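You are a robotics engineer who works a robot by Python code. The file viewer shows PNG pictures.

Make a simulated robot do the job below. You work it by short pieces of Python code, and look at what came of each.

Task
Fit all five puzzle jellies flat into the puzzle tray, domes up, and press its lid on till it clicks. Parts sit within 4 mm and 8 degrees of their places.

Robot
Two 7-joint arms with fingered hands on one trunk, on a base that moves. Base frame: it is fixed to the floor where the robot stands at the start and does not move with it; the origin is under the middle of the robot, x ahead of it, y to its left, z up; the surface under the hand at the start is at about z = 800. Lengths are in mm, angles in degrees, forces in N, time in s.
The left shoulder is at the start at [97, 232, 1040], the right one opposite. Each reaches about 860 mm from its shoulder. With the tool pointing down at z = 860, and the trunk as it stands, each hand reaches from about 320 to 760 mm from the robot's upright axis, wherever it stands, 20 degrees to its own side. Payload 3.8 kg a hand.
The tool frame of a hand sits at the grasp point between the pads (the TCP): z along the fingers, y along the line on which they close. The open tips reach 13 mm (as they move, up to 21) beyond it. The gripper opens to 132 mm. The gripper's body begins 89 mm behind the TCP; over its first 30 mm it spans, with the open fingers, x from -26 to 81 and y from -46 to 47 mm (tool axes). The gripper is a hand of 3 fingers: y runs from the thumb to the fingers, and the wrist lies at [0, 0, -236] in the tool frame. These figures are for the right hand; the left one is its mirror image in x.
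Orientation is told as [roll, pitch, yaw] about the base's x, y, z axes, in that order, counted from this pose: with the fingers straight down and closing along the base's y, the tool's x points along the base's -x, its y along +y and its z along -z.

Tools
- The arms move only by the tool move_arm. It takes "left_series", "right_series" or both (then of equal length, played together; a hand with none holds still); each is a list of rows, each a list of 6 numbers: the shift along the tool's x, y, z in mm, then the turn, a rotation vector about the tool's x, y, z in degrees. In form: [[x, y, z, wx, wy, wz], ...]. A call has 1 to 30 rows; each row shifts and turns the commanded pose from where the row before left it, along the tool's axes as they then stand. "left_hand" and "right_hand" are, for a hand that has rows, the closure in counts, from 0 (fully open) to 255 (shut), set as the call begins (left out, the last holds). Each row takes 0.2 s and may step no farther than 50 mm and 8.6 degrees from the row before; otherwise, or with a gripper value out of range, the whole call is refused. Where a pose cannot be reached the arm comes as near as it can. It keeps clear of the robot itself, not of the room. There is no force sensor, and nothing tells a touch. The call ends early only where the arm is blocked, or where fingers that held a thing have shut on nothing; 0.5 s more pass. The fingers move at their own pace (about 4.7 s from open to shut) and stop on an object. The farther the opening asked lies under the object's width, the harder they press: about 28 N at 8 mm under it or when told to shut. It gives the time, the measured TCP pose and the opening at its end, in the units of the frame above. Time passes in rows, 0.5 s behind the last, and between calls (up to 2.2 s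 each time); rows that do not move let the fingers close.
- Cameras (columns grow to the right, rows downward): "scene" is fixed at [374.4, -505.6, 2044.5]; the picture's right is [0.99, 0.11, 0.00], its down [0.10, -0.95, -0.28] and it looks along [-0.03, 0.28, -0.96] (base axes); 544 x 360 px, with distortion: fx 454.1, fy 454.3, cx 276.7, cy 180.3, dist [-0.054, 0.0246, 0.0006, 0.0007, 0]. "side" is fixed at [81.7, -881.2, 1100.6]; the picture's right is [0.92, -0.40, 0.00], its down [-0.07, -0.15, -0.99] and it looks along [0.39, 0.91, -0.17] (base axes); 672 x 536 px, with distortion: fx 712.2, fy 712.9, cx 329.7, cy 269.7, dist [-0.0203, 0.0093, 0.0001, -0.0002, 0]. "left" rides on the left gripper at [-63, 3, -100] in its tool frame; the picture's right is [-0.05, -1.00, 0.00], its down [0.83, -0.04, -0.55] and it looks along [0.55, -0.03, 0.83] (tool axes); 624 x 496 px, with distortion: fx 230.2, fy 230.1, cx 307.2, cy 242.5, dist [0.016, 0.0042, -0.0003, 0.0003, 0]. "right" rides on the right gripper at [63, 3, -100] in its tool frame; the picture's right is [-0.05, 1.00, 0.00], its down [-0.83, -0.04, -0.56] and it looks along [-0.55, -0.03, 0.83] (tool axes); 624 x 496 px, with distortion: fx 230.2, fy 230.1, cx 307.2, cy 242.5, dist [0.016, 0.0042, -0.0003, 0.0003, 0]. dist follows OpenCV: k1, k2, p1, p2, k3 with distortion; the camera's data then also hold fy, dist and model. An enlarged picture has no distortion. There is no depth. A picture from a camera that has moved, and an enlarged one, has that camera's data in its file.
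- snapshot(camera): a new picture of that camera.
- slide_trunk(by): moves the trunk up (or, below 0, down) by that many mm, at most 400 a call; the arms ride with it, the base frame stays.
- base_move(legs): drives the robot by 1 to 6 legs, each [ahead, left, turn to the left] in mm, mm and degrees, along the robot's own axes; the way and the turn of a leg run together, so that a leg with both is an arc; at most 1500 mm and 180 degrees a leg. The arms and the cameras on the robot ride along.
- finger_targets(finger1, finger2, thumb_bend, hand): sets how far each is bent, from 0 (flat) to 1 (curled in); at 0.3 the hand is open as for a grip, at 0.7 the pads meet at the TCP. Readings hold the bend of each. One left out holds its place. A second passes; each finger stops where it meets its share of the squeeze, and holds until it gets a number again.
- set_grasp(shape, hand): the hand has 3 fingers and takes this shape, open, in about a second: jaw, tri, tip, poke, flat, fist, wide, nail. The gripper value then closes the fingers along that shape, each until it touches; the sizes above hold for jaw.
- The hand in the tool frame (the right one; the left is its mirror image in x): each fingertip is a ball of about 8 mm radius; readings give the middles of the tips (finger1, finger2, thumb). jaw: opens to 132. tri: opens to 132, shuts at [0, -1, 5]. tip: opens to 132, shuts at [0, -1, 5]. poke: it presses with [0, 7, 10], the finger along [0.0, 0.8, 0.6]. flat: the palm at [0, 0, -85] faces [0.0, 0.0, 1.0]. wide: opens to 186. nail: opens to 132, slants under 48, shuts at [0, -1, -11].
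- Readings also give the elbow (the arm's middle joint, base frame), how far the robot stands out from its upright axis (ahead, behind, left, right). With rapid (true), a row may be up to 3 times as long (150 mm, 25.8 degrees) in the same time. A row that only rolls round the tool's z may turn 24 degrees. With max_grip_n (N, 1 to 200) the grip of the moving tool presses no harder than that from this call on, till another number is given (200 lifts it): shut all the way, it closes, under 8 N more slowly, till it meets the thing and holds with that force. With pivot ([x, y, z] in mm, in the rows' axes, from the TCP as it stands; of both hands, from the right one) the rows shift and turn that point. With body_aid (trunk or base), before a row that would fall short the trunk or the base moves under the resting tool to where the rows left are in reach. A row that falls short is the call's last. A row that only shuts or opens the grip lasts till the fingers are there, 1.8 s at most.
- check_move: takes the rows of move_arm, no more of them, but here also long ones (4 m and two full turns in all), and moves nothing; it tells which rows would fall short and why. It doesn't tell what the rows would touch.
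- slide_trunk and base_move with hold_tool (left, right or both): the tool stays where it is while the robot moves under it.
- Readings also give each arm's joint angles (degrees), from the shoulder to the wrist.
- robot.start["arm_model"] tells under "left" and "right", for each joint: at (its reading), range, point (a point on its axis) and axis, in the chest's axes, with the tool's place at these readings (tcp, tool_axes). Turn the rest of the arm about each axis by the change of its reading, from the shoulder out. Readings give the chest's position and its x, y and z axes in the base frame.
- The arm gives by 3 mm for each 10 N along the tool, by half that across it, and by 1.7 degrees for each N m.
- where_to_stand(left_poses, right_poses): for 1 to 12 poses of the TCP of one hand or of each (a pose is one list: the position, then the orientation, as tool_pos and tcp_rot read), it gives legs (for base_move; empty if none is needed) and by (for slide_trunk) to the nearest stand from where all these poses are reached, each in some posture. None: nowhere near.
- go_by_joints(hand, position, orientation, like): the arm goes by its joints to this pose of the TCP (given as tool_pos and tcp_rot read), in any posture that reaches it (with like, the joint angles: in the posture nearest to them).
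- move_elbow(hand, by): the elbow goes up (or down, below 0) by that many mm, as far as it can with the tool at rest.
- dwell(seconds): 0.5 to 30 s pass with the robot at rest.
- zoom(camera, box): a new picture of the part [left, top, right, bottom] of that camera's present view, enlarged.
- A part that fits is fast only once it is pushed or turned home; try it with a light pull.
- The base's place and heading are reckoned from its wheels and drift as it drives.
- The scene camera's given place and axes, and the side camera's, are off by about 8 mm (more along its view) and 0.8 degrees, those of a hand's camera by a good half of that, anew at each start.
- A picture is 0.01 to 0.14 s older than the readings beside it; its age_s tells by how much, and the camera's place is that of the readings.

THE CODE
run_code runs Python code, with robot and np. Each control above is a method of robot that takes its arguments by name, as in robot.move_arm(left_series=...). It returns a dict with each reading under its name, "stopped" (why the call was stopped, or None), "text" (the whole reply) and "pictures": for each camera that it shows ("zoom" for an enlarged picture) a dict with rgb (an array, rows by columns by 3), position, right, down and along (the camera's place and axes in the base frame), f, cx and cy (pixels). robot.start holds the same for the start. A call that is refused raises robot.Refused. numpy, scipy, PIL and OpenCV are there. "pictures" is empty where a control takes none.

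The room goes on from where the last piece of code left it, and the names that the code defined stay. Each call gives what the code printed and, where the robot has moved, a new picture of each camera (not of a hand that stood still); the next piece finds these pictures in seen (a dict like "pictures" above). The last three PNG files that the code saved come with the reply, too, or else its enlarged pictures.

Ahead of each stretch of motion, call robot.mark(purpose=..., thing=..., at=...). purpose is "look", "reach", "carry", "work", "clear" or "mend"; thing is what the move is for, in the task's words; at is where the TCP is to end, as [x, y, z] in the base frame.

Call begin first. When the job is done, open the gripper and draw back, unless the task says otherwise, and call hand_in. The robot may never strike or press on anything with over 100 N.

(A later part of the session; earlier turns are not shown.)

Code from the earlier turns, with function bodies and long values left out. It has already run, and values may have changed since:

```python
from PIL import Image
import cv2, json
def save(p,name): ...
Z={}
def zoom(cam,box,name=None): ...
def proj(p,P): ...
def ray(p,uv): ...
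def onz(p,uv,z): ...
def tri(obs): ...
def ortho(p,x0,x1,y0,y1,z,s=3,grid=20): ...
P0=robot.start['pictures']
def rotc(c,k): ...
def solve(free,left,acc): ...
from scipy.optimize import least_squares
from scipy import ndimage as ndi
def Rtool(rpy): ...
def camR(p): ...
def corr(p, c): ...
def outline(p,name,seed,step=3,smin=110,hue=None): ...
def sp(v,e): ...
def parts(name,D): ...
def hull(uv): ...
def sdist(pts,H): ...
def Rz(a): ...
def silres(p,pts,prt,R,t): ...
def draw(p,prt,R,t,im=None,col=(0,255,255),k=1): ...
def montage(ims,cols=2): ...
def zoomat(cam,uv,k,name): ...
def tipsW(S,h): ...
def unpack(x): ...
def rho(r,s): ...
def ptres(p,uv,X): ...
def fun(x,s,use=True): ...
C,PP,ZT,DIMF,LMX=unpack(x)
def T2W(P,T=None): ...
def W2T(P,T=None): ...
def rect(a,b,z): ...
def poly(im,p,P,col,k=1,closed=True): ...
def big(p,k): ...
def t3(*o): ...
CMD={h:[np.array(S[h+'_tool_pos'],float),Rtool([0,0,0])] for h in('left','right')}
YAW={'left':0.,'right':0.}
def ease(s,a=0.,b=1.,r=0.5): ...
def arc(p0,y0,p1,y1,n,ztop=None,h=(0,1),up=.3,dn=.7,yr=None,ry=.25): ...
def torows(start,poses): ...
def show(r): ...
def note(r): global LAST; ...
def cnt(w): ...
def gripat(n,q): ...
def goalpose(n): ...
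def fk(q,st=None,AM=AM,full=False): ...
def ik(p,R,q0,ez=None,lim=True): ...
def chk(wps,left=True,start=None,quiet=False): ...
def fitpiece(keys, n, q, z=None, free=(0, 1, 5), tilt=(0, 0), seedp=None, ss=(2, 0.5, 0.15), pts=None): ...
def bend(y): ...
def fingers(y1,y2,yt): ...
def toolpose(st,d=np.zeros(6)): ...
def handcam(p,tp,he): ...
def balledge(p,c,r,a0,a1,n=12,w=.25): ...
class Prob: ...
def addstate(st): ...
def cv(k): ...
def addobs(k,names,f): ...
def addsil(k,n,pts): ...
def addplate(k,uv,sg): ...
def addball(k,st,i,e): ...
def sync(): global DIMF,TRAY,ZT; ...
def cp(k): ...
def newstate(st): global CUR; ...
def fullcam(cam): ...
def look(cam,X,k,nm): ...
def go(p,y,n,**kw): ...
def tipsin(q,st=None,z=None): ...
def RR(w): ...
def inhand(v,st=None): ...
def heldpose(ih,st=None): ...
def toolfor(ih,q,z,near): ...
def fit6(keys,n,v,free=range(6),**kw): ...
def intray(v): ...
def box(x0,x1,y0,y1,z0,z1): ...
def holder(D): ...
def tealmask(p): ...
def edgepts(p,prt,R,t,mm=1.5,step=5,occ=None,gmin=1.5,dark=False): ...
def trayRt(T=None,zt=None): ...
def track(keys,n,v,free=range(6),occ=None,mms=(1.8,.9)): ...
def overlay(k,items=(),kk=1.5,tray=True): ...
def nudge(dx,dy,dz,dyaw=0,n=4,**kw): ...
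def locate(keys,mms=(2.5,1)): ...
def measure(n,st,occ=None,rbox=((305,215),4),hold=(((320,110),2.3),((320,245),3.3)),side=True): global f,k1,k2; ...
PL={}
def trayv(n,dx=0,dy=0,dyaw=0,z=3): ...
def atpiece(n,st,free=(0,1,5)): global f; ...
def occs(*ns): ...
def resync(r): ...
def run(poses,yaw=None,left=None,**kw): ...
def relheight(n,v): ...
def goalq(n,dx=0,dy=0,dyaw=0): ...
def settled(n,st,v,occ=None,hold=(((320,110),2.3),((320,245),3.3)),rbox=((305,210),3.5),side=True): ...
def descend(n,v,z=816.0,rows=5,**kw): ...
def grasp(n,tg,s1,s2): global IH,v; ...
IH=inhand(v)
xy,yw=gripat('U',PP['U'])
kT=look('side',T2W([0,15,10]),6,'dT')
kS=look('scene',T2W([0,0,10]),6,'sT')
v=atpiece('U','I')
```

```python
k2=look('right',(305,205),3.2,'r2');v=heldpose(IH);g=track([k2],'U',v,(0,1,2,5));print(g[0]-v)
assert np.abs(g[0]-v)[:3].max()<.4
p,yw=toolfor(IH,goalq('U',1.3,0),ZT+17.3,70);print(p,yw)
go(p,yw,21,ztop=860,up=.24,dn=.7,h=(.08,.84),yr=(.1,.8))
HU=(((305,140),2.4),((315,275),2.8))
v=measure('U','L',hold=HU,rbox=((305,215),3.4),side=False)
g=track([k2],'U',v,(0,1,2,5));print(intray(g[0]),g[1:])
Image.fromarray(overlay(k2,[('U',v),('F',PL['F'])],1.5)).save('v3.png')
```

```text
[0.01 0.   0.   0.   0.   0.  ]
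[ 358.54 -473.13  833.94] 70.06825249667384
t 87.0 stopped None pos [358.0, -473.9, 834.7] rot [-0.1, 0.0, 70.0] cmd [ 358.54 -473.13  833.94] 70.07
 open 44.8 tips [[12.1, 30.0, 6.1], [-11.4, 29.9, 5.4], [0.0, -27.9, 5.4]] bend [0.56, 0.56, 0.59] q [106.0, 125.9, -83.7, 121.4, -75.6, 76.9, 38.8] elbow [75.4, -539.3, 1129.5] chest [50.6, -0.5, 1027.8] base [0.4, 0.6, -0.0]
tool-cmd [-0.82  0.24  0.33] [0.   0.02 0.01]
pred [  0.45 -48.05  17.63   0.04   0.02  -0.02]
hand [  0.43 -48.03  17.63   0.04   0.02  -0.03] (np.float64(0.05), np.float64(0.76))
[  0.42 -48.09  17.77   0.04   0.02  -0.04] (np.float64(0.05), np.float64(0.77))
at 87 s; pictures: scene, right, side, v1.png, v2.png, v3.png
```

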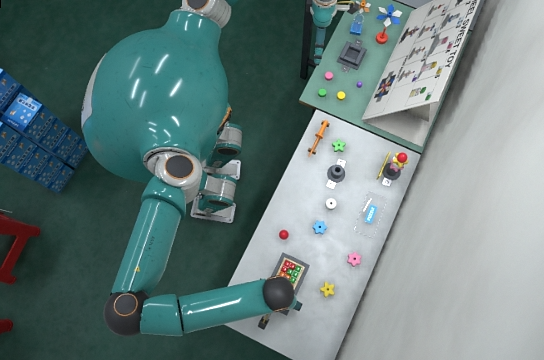

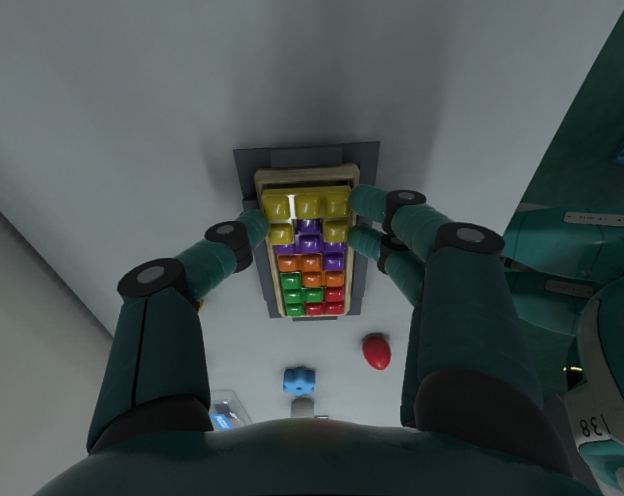

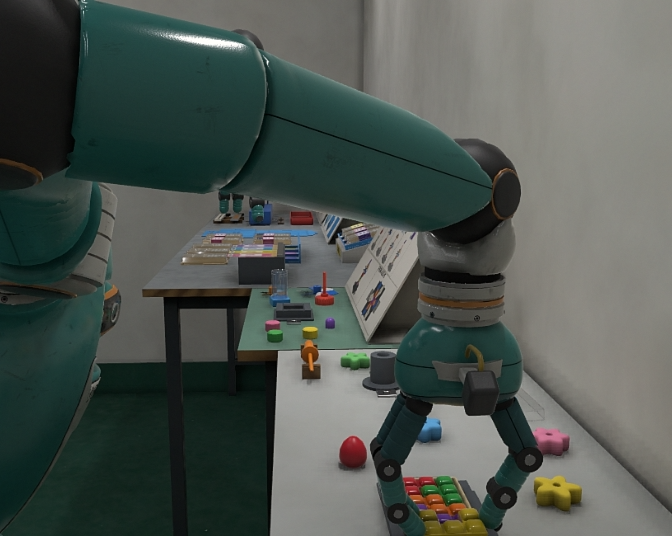

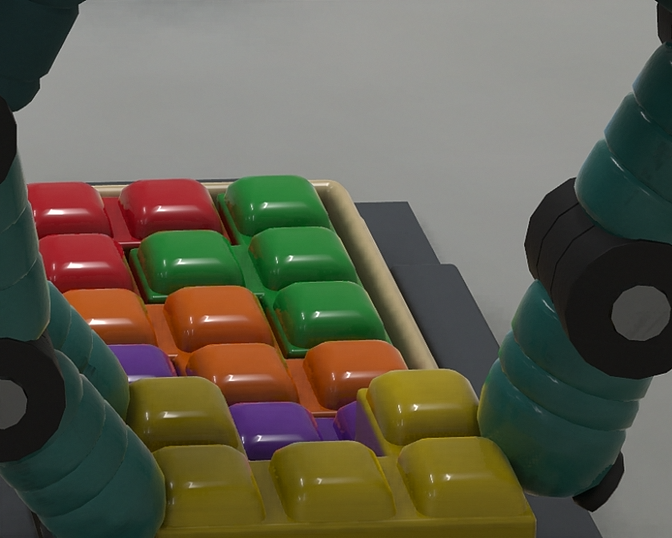

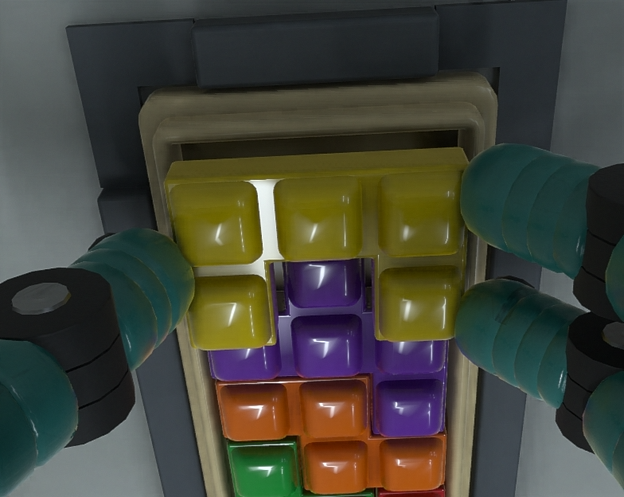

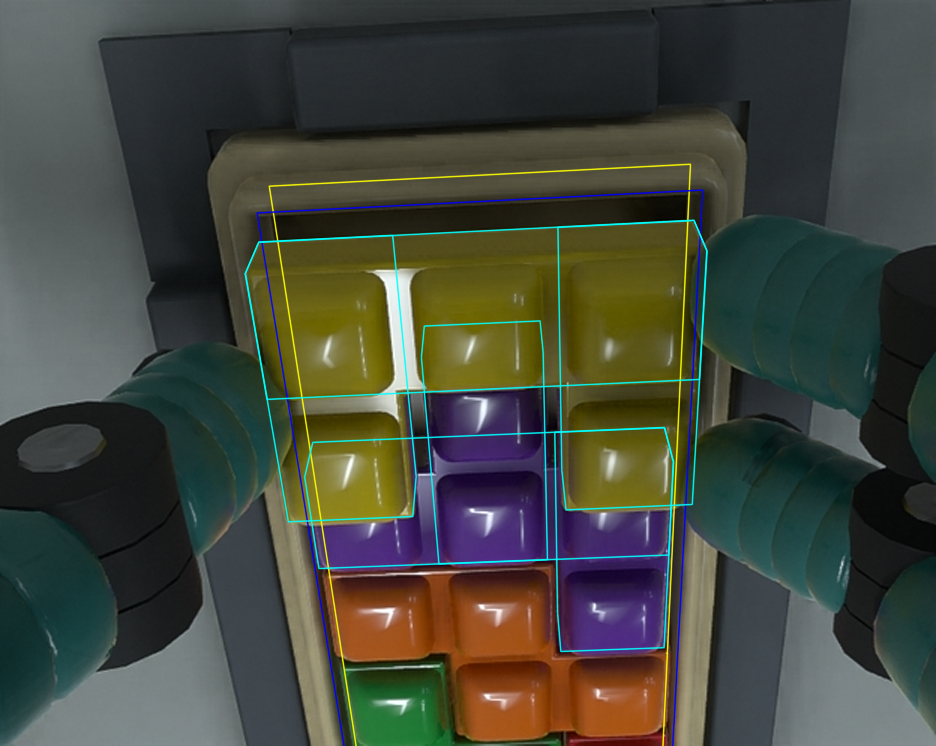

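```python
IH=inhand(v)
nudge(.1,0,-8)
v=measure('U','M',hold=HU,rbox=((305,215),3.4),side=False)
Image.fromarray(overlay(k2,[('U',heldpose(IH)),('F',PL['F'])],1.5)).save('v3.png')
```

```text
t 88.0 stopped None pos [358.1, -472.5, 824.6] rot [-0.1, 0.0, 70.0] cmd [ 358.63 -473.16  825.94] 70.07
 open 44.8 tips [[12.1, 30.0, 6.1], [-11.4, 29.9, 5.4], [0.0, -27.9, 5.4]] bend [0.56, 0.56, 0.59] q [105.2, 125.6, -84.5, 121.8, -76.3, 75.3, 39.2] elbow [75.8, -538.5, 1131.8] chest [50.6, -0.5, 1027.8] base [0.4, 0.6, -0.0]
tool-cmd [-0.9   1.65 -0.36] [0.03 0.   0.02]
pred [ -0.02 -46.73   8.94   0.08   0.02  -0.02]
hand [  0.09 -47.73   8.94   0.08   0.02  -0.06] (np.float64(0.23), np.float64(0.51))
at 88 s; pictures: scene, right, side, v1.png, v2.png, v3.png
```

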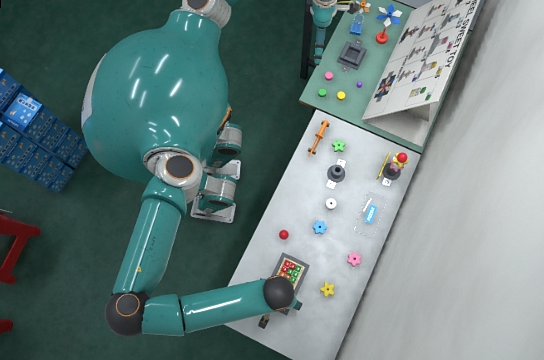

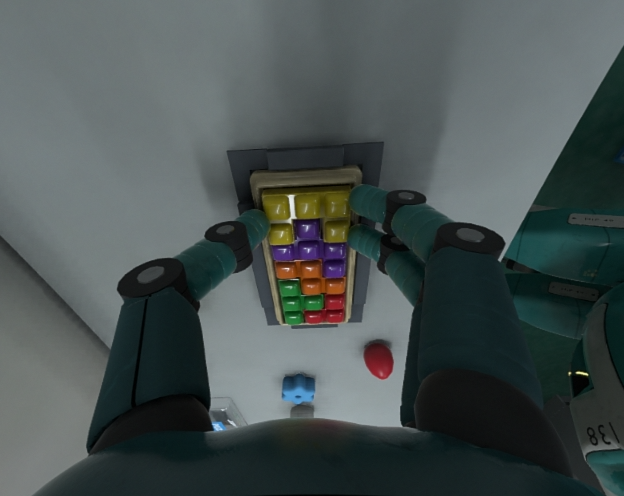

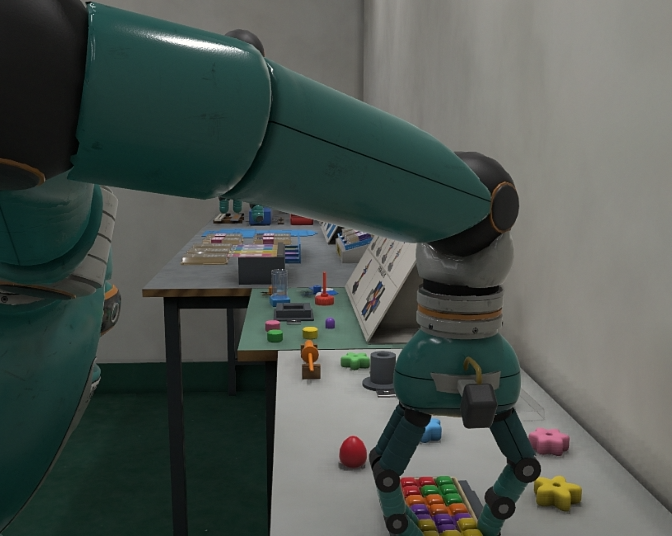

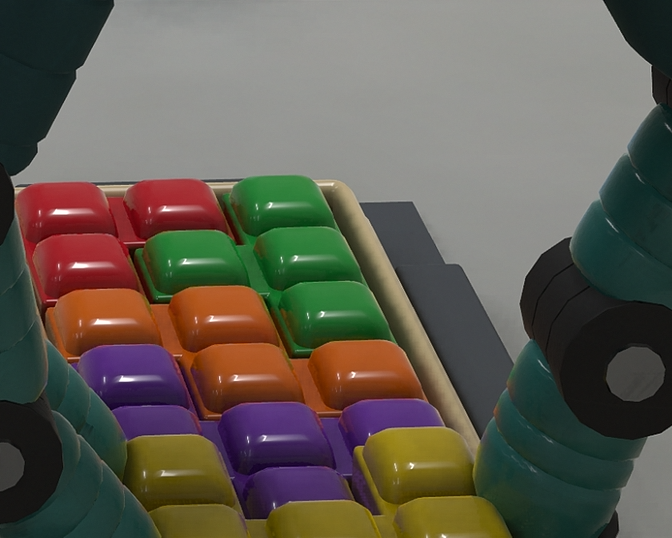

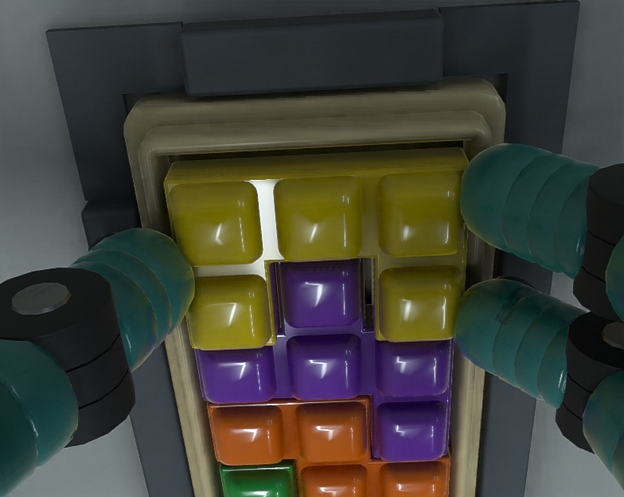

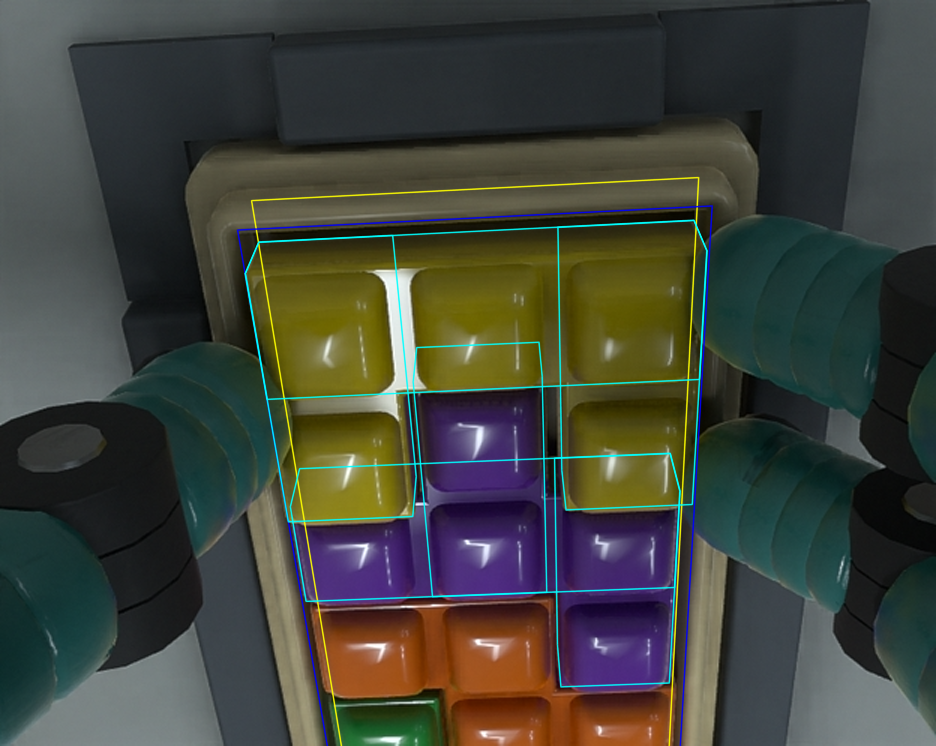

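```python
robot.mark(purpose='clear',thing='yellow U puzzle jelly',at=[float(a) for a in CMD['right'][0]])
fingers(33.5,33.5,33.5)
settled('U','N',heldpose(IH),hold=HU,rbox=((308,235),2.6),side=False)
Image.fromarray(montage([big(Z[k],1.4) for k in('d2','a_rlid','s4','l4')],2)).save('m.png')
```

```text
t 89.2 stopped None pos [357.9, -472.7, 824.8] rot [-0.1, 0.0, 70.0] cmd [ 358.63 -473.16  825.94] 70.07
 open 72.2 tips [[11.8, 41.7, 6.1], [-11.7, 42.1, 5.4], [-0.6, -43.8, 5.1]] bend [0.49, 0.49, 0.49] q [105.2, 125.6, -84.5, 121.8, -76.3, 75.3, 39.2] elbow [75.8, -538.5, 1131.8] chest [50.6, -0.5, 1027.8] base [0.4, 0.6, -0.0]
tool-cmd [-0.99  1.39 -0.37] [0.01 0.01 0.01]
flat [  0.69 -46.01   3.9    0.     0.    -0.02] (np.float64(0.06), np.float64(0.76))
at 89 s; pictures: scene, right, side, v2.png, v3.png, m.png
```

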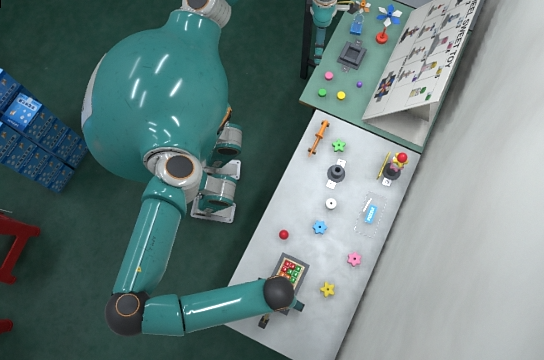

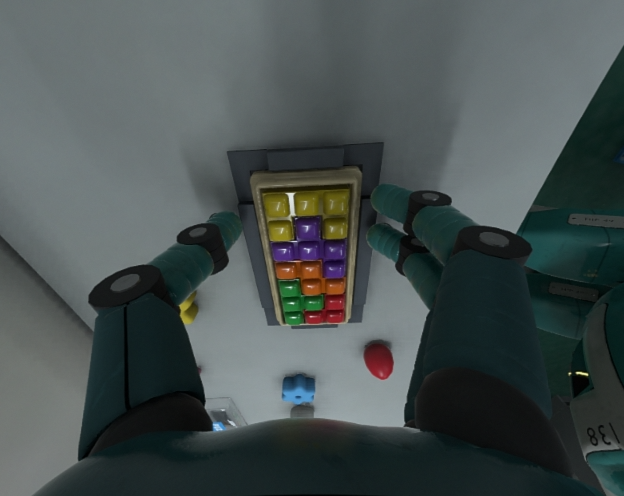

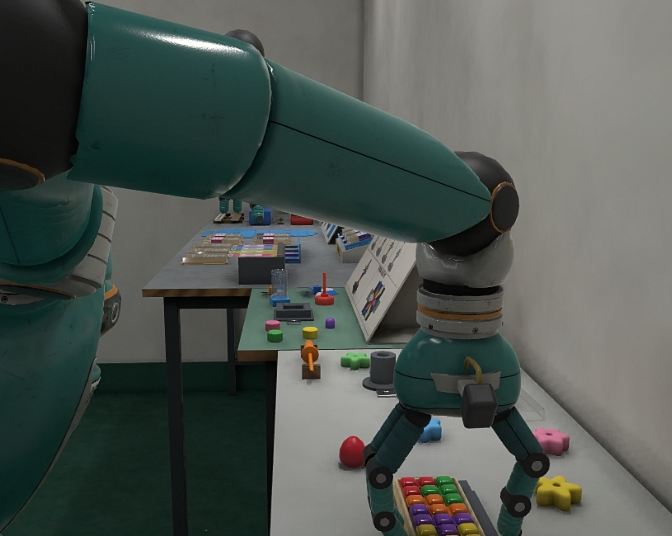

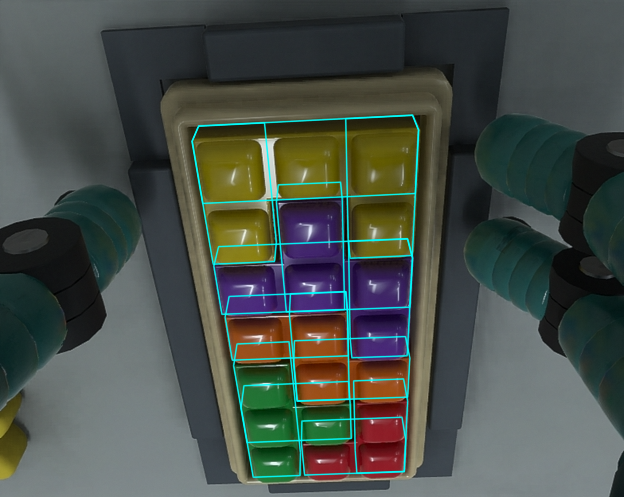

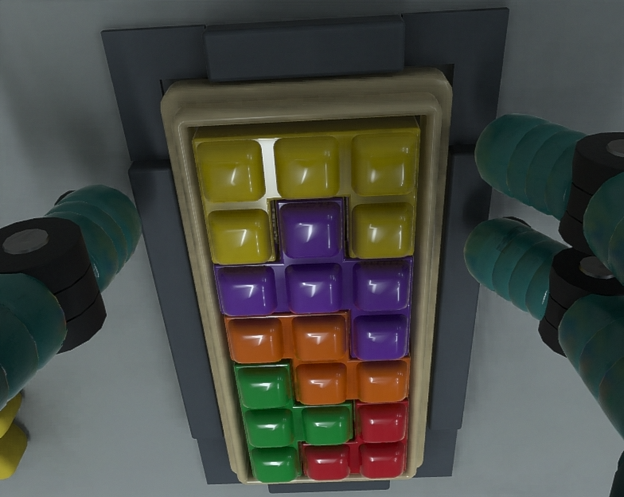

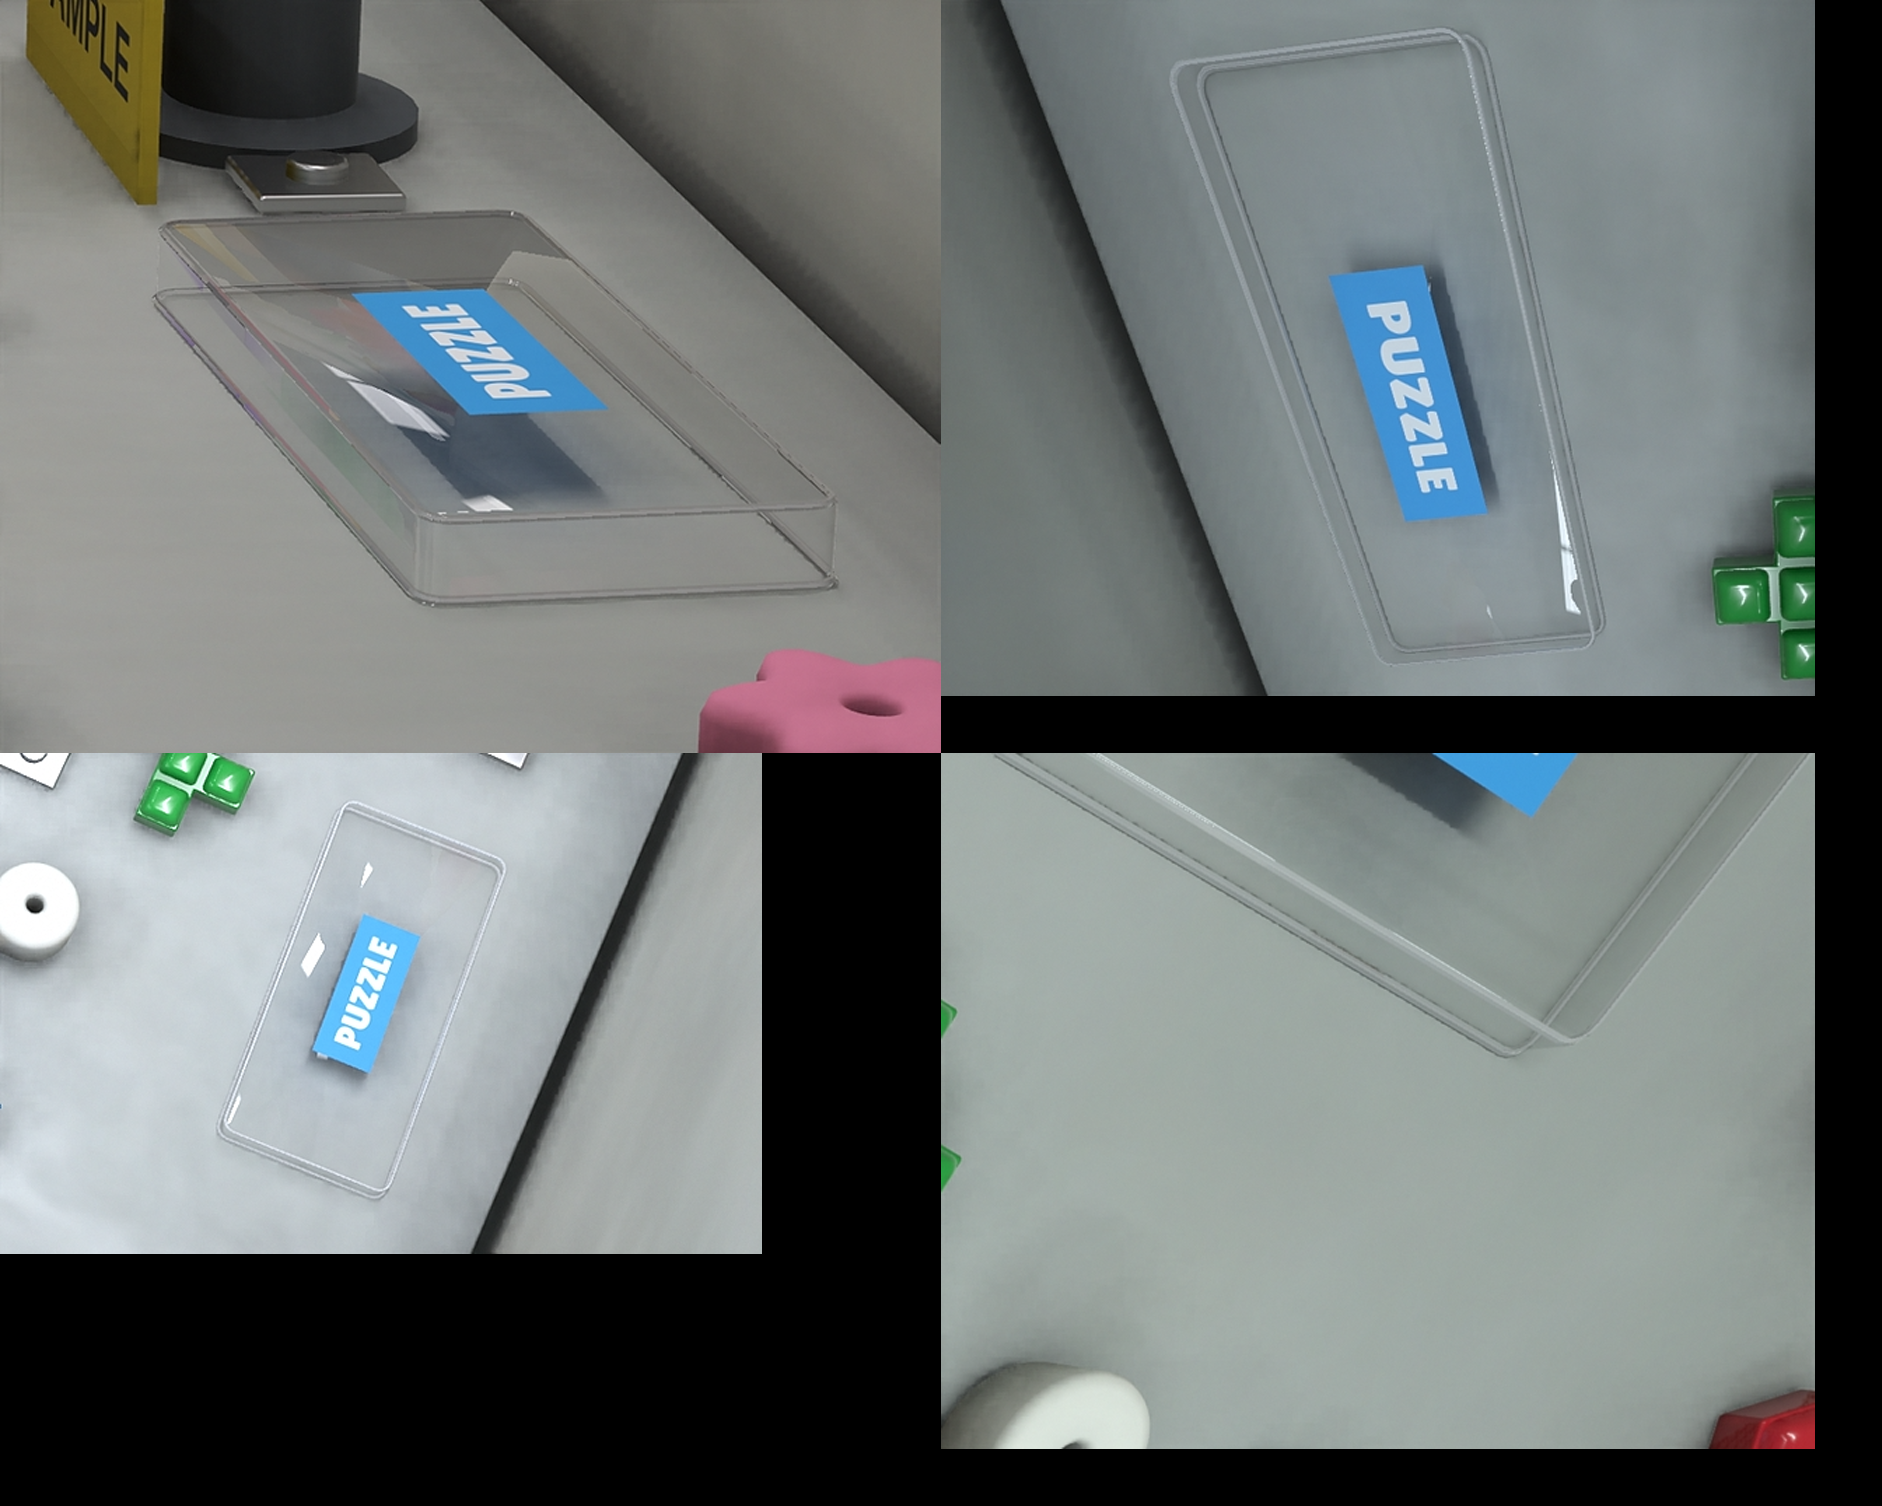

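View /workdir/runs/start0/m.png

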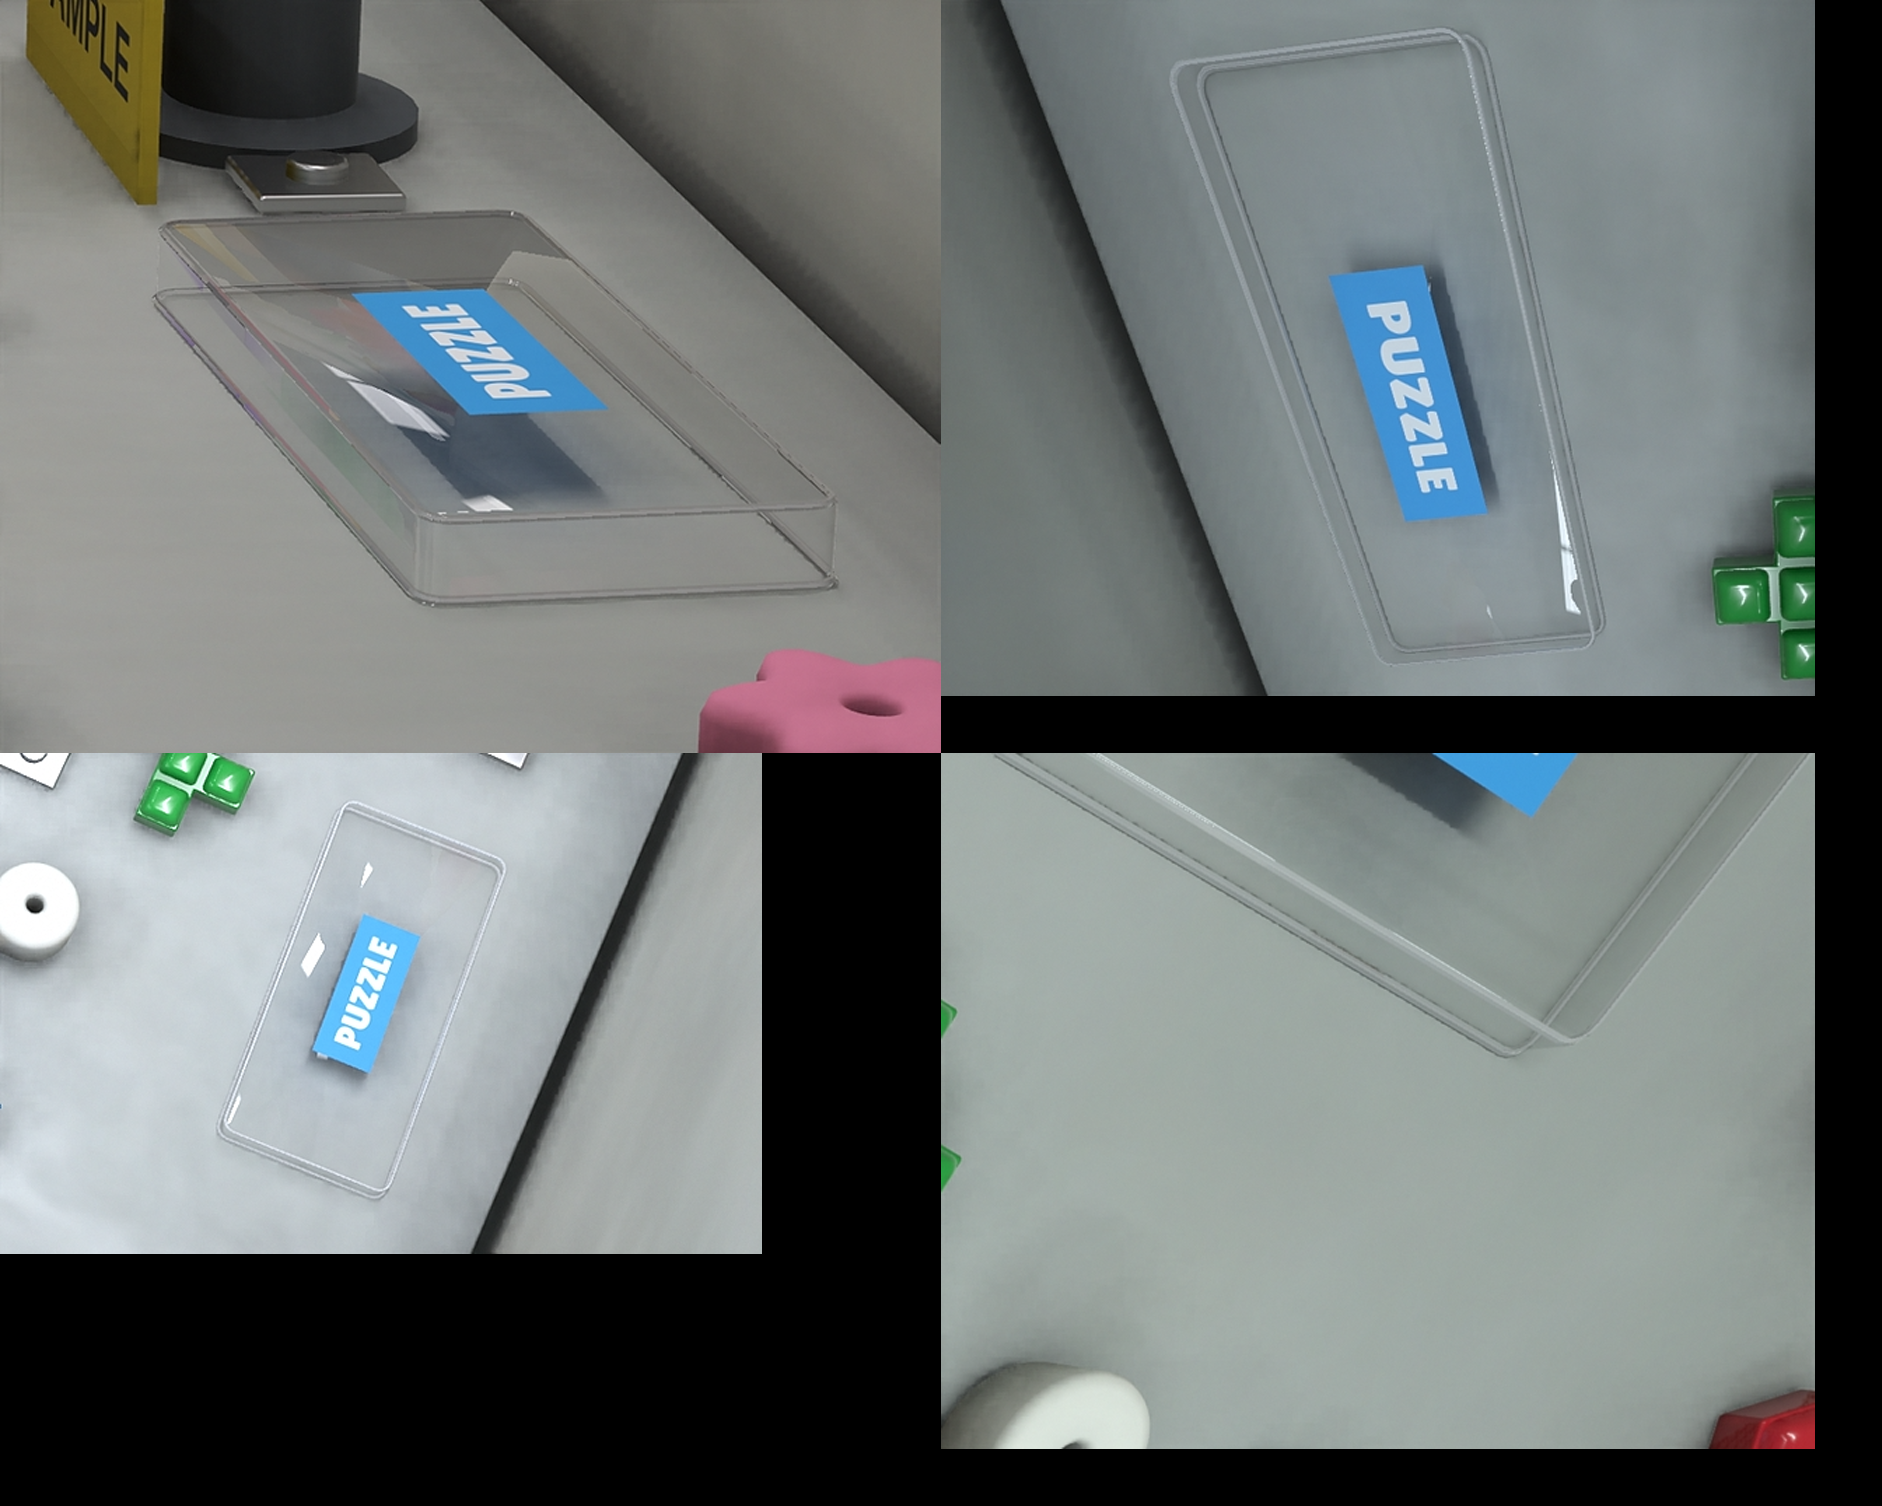

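```python
p0=dict(P0['right'],cam='right',st='0');Z['full0']=p0;pc=cp('full0')
im=np.asarray(p0['rgb']).astype(float).mean(2)
pts=[]
for x_ in range(5,118,14):
    col=ndi.gaussian_filter1d(im[40:130,x_-1:x_+2].mean(1),1,order=1);pts.append((x_,40+col.argmax()))
print(pts);print('floor-wall line in tray frame',W2T(onz(pc,pts,0)))
Image.fromarray(cv2.resize(np.asarray(p0['rgb']).astype(np.uint8)[30:150,0:160],None,fx=5,fy=5,interpolation=cv2.INTER_CUBIC)).save('v1.png')
print('table edge',W2T(onz(cp('a_rlid'),[(43,0),(233,495)],ZT)),W2T(onz(cp('d2'),[(344,0),(671,317)],ZT)))
# label fit
def lab(a,b,h): return [np.array([[x,y,h] for x in(-a,a) for y in(-b,b)],float)]
lv=np.array([588,-224.8,-17.5,9.8,25.2,12])
for mm in(2,1):
    E={k:edgepts(cp(k),lab(*lv[3:]),Rz(lv[2]),np.r_[lv[:2],ZT],mm=mm,step=4) for k in('d2','a_rlid','s4','l4','r6')}
    lv=least_squares(lambda x:np.concatenate([rho(silres(cp(k),e,lab(*x[3:]),Rz(x[2]),np.r_[x[:2],ZT]),.2) for k,e in E.items()]),lv,x_scale='jac').x
print(lv,W2T(np.r_[lv[:2],ZT]))
ims=[]
for k in('d2','a_rlid','s4','l4'):
    p=cp(k);im=big(p,1.4)
    for a,b,z,col in[(29.5,61.5,0,(255,0,0)),(29.5,61.5,11.7,(0,255,0)),(*lv[3:],(255,255,0))]: poly(im,p,rect(a,b,z)@Rz(lv[2]).T+np.r_[lv[:2],ZT],col,1.4)
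    ims.append(im)
Image.fromarray(montage(ims,2)).save('m.png')
```

```text
[(5, np.int64(65)), (19, np.int64(70)), (33, np.int64(74)), (47, np.int64(79)), (61, np.int64(84)), (75, np.int64(88)), (89, np.int64(93)), (103, np.int64(97)), (117, np.int64(102))]
floor-wall line in tray frame [[  239.32 -1053.89  -800.26]
 [  240.2  -1013.75  -800.26]
 [  237.71  -971.22  -800.26]
 [  238.76  -928.6   -800.26]
 [  239.94  -884.67  -800.26]
 [  237.61  -838.53  -800.26]
 [  238.97  -792.02  -800.26]
 [  236.75  -743.46  -800.26]
 [  238.3   -694.31  -800.26]]
table edge [[198.41 201.09   0.  ]
 [198.22 345.78   0.  ]] [[198.54 482.72   0.  ]
 [197.95 263.11   0.  ]]
[ 588.39 -224.96  -16.97   10.03   25.01   11.65] [133.76 272.22   0.  ]
at 89 s; pictures: v1.png, m.png
```

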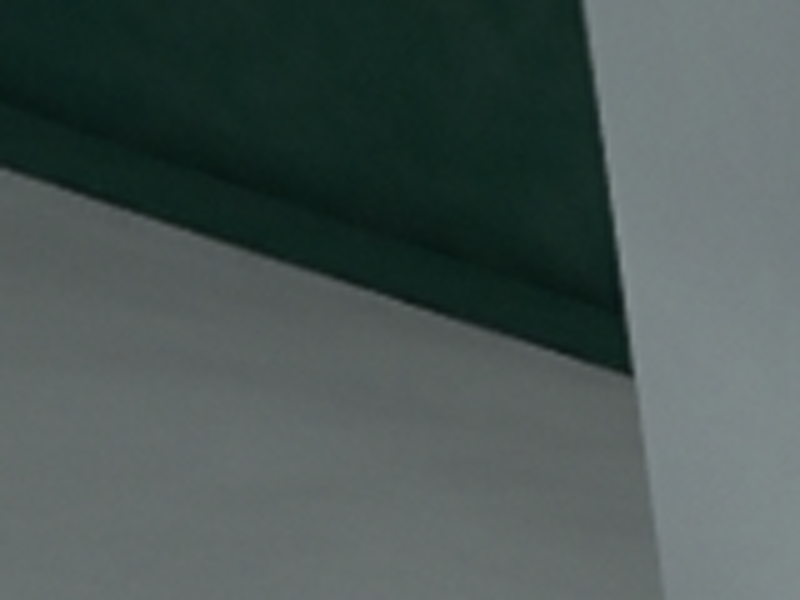

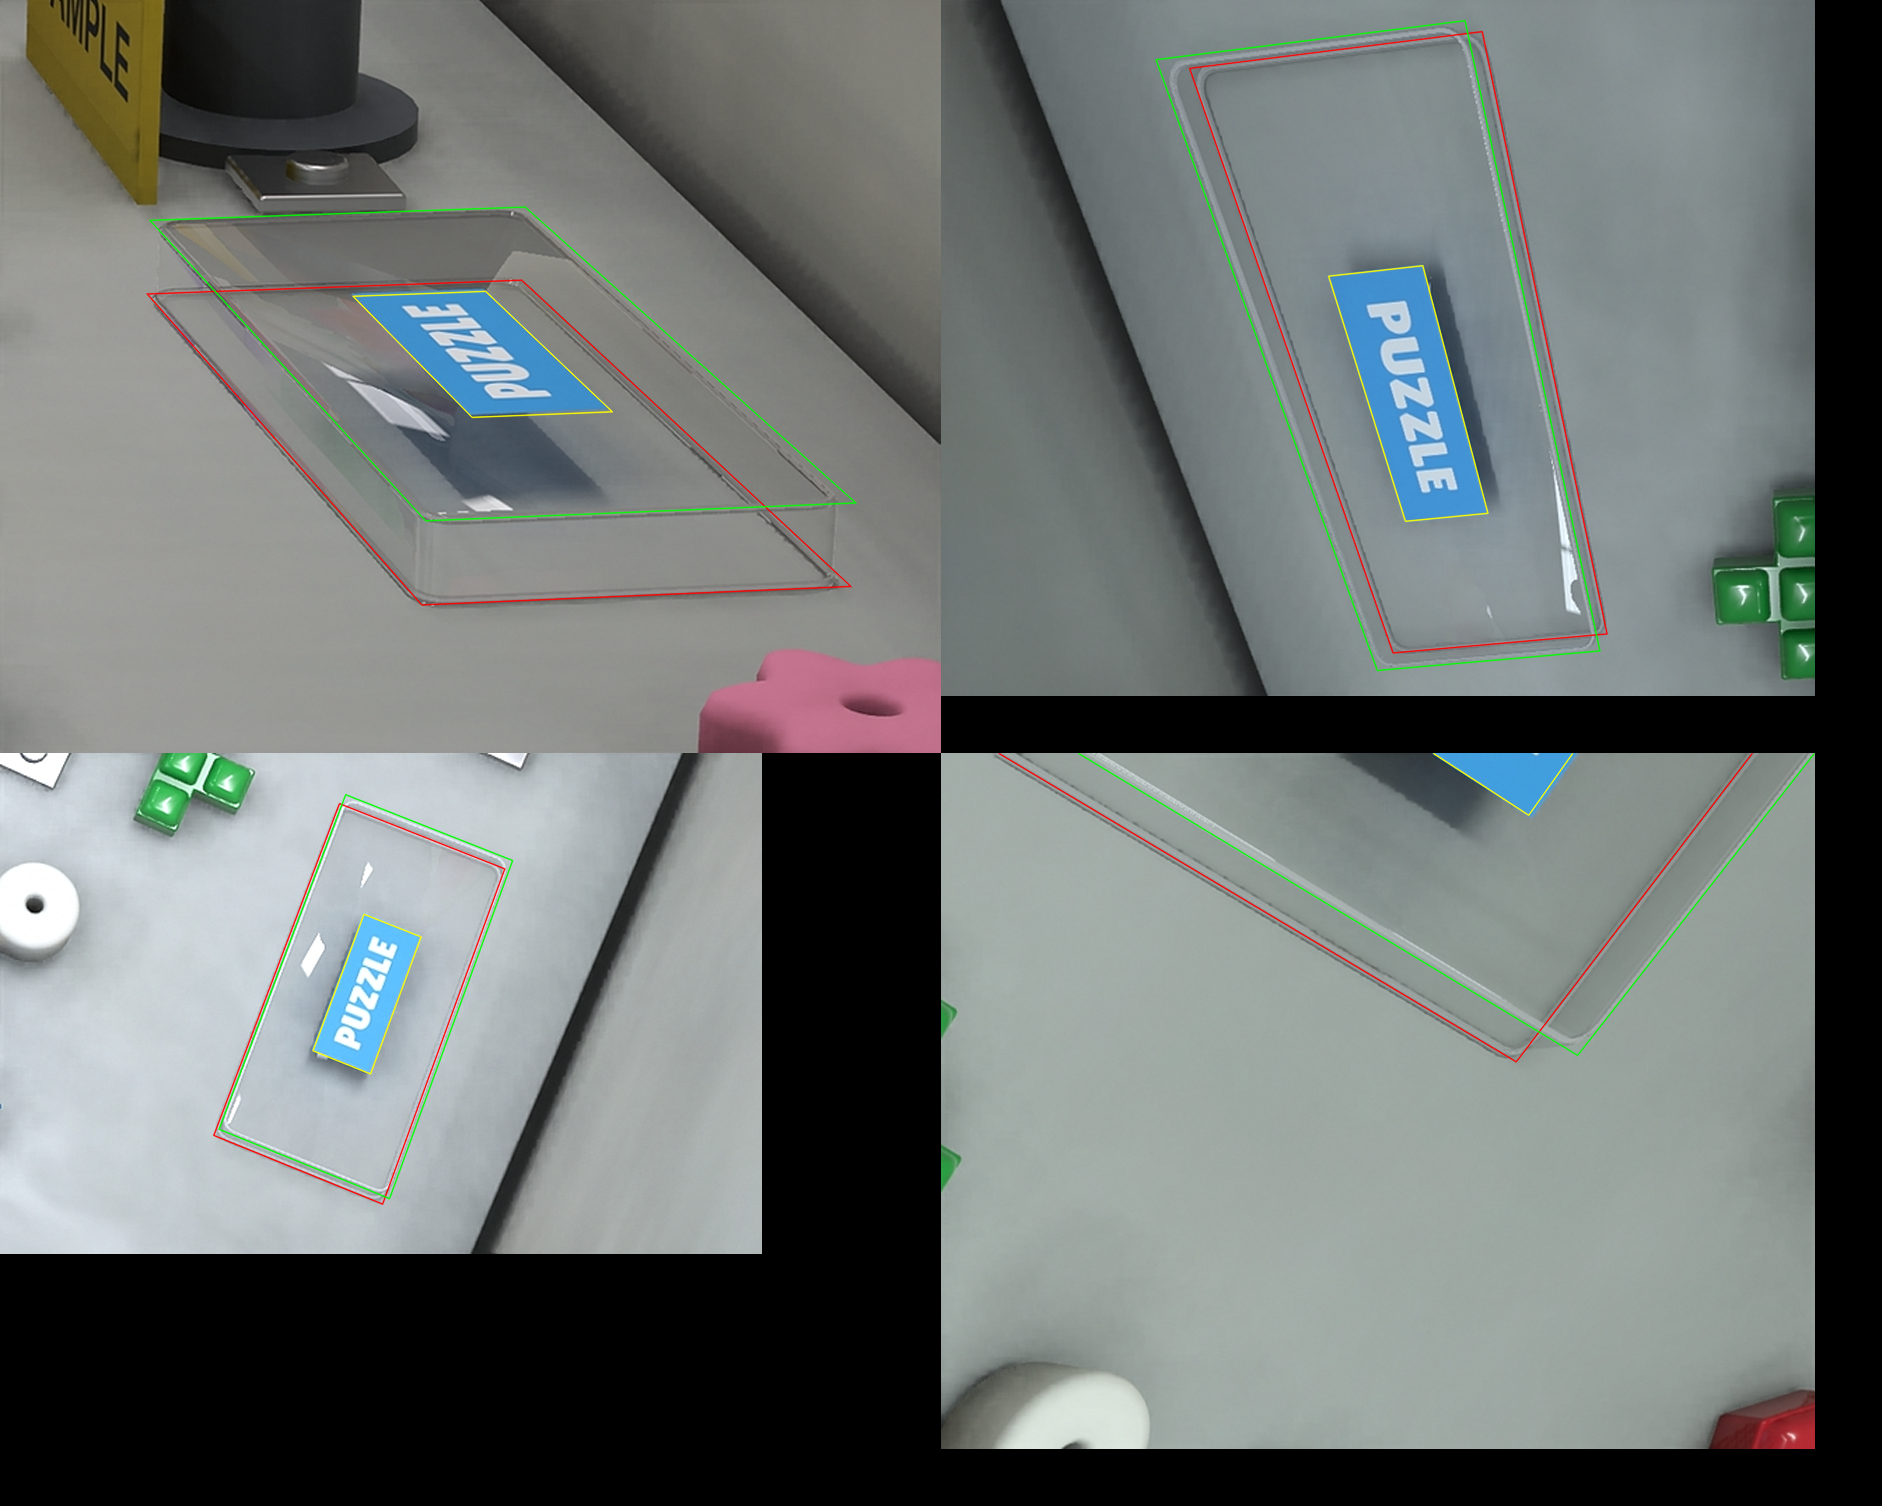

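```python
im=np.asarray(p0['rgb']).astype(float).mean(2)
pb=[]
for x_,y_ in pts:
    sh=np.mean([ndi.shift(im[:,x_+d],-d*.335,order=1) for d in range(-4,5)],0)
    col=ndi.gaussian_filter1d(sh,.8,order=1)[y_-20:y_-6];pb.append((x_,y_-20+col.argmax()))
print(pb);print('skirting foot',W2T(onz(pc,pb,0)))
for h in(80,100,120,150): print(h,W2T(onz(pc,pts,h))[:,0].mean())
# plane sweep on the wall's stains
cur=robot.snapshot(camera='right')['pictures']['right'];Z['N_full']=dict(cur,cam='right',st='N')
Z['N_sw']=dict(zoom('scene',[340,130,544,360]),cam='scene');Z['N_dw']=dict(robot.snapshot(camera='side')['pictures']['side'],cam='side')
def wallimg(p,d,s=1.):
    Y,Zz=np.meshgrid(np.arange(0,450,s),np.arange(400,30,-s));uv=proj(p,T2W(np.stack([np.full_like(Y,d),Y,Zz],-1))).astype(np.float32)
    g=np.asarray(p['rgb']).astype(np.float32).mean(2)
    return cv2.remap(g,uv[...,0],uv[...,1],cv2.INTER_LINEAR,borderValue=np.nan)
def hp(a): return ndi.gaussian_filter(a,2.5)-ndi.gaussian_filter(a,8)
Z['side0']=dict(P0['side'],cam='side')
for d in range(190,245,5):
    a,b,c=[hp(wallimg(cp(k),d)) for k in('N_sw','side0','full0')];o=[]
    for u,w in((a,b),(a,c),(b,c)):
        m=np.isfinite(u)&np.isfinite(w);m&=~ndi.binary_dilation((np.abs(np.nan_to_num(u))>4)|(np.abs(np.nan_to_num(w))>4),iterations=15);o.append((round(np.corrcoef(u[m],w[m])[0,1],3),int(m.sum())))
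    print(d,o)
```

```text
[(5, np.int64(52)), (19, np.int64(57)), (33, np.int64(62)), (47, np.int64(67)), (61, np.int64(72)), (75, np.int64(77)), (89, np.int64(81)), (103, np.int64(86)), (117, np.int64(91))]
skirting foot [[  196.29 -1037.66  -800.26]
 [  196.58  -998.43  -800.26]
 [  196.98  -957.98  -800.26]
 [  197.48  -916.29  -800.26]
 [  198.09  -873.35  -800.26]
 [  198.81  -829.12  -800.26]
 [  196.16  -782.86  -800.26]
 [  197.06  -736.12  -800.26]
 [  198.07  -688.07  -800.26]]
80 218.2389063620761
100 213.1446378098518
120 208.0503692576274
150 200.4089664292909
190 [(np.float64(0.04), 80427), (np.float64(-0.039), 18306), (np.float64(0.343), 37663)]
195 [(np.float64(0.003), 90603), (np.float64(0.013), 28921), (np.float64(0.318), 38492)]
200 [(np.float64(-0.019), 101904), (np.float64(0.031), 40445), (np.float64(0.392), 37895)]
205 [(np.float64(0.337), 111991), (np.float64(0.153), 50384), (np.float64(0.409), 39411)]
210 [(np.float64(0.005), 116471), (np.float64(0.045), 55736), (np.float64(0.23), 40391)]
215 [(np.float64(0.006), 115758), (np.float64(-0.02), 56053), (np.float64(0.045), 39922)]
220 [(np.float64(-0.013), 115691), (np.float64(-0.028), 56052), (np.float64(-0.014), 39689)]
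225 [(np.float64(0.048), 112758), (np.float64(0.011), 56071), (np.float64(-0.039), 38500)]
230 [(np.float64(0.037), 109787), (np.float64(-0.024), 56558), (np.float64(-0.002), 37828)]
235 [(np.float64(-0.026), 106872), (np.float64(0.003), 56616), (np.float64(-0.018), 36743)]
240 [(np.float64(0.009), 103880), (np.float64(-0.013), 56942), (np.float64(-0.049), 35954)]
at 89 s; pictures: 278_zoom.png
```

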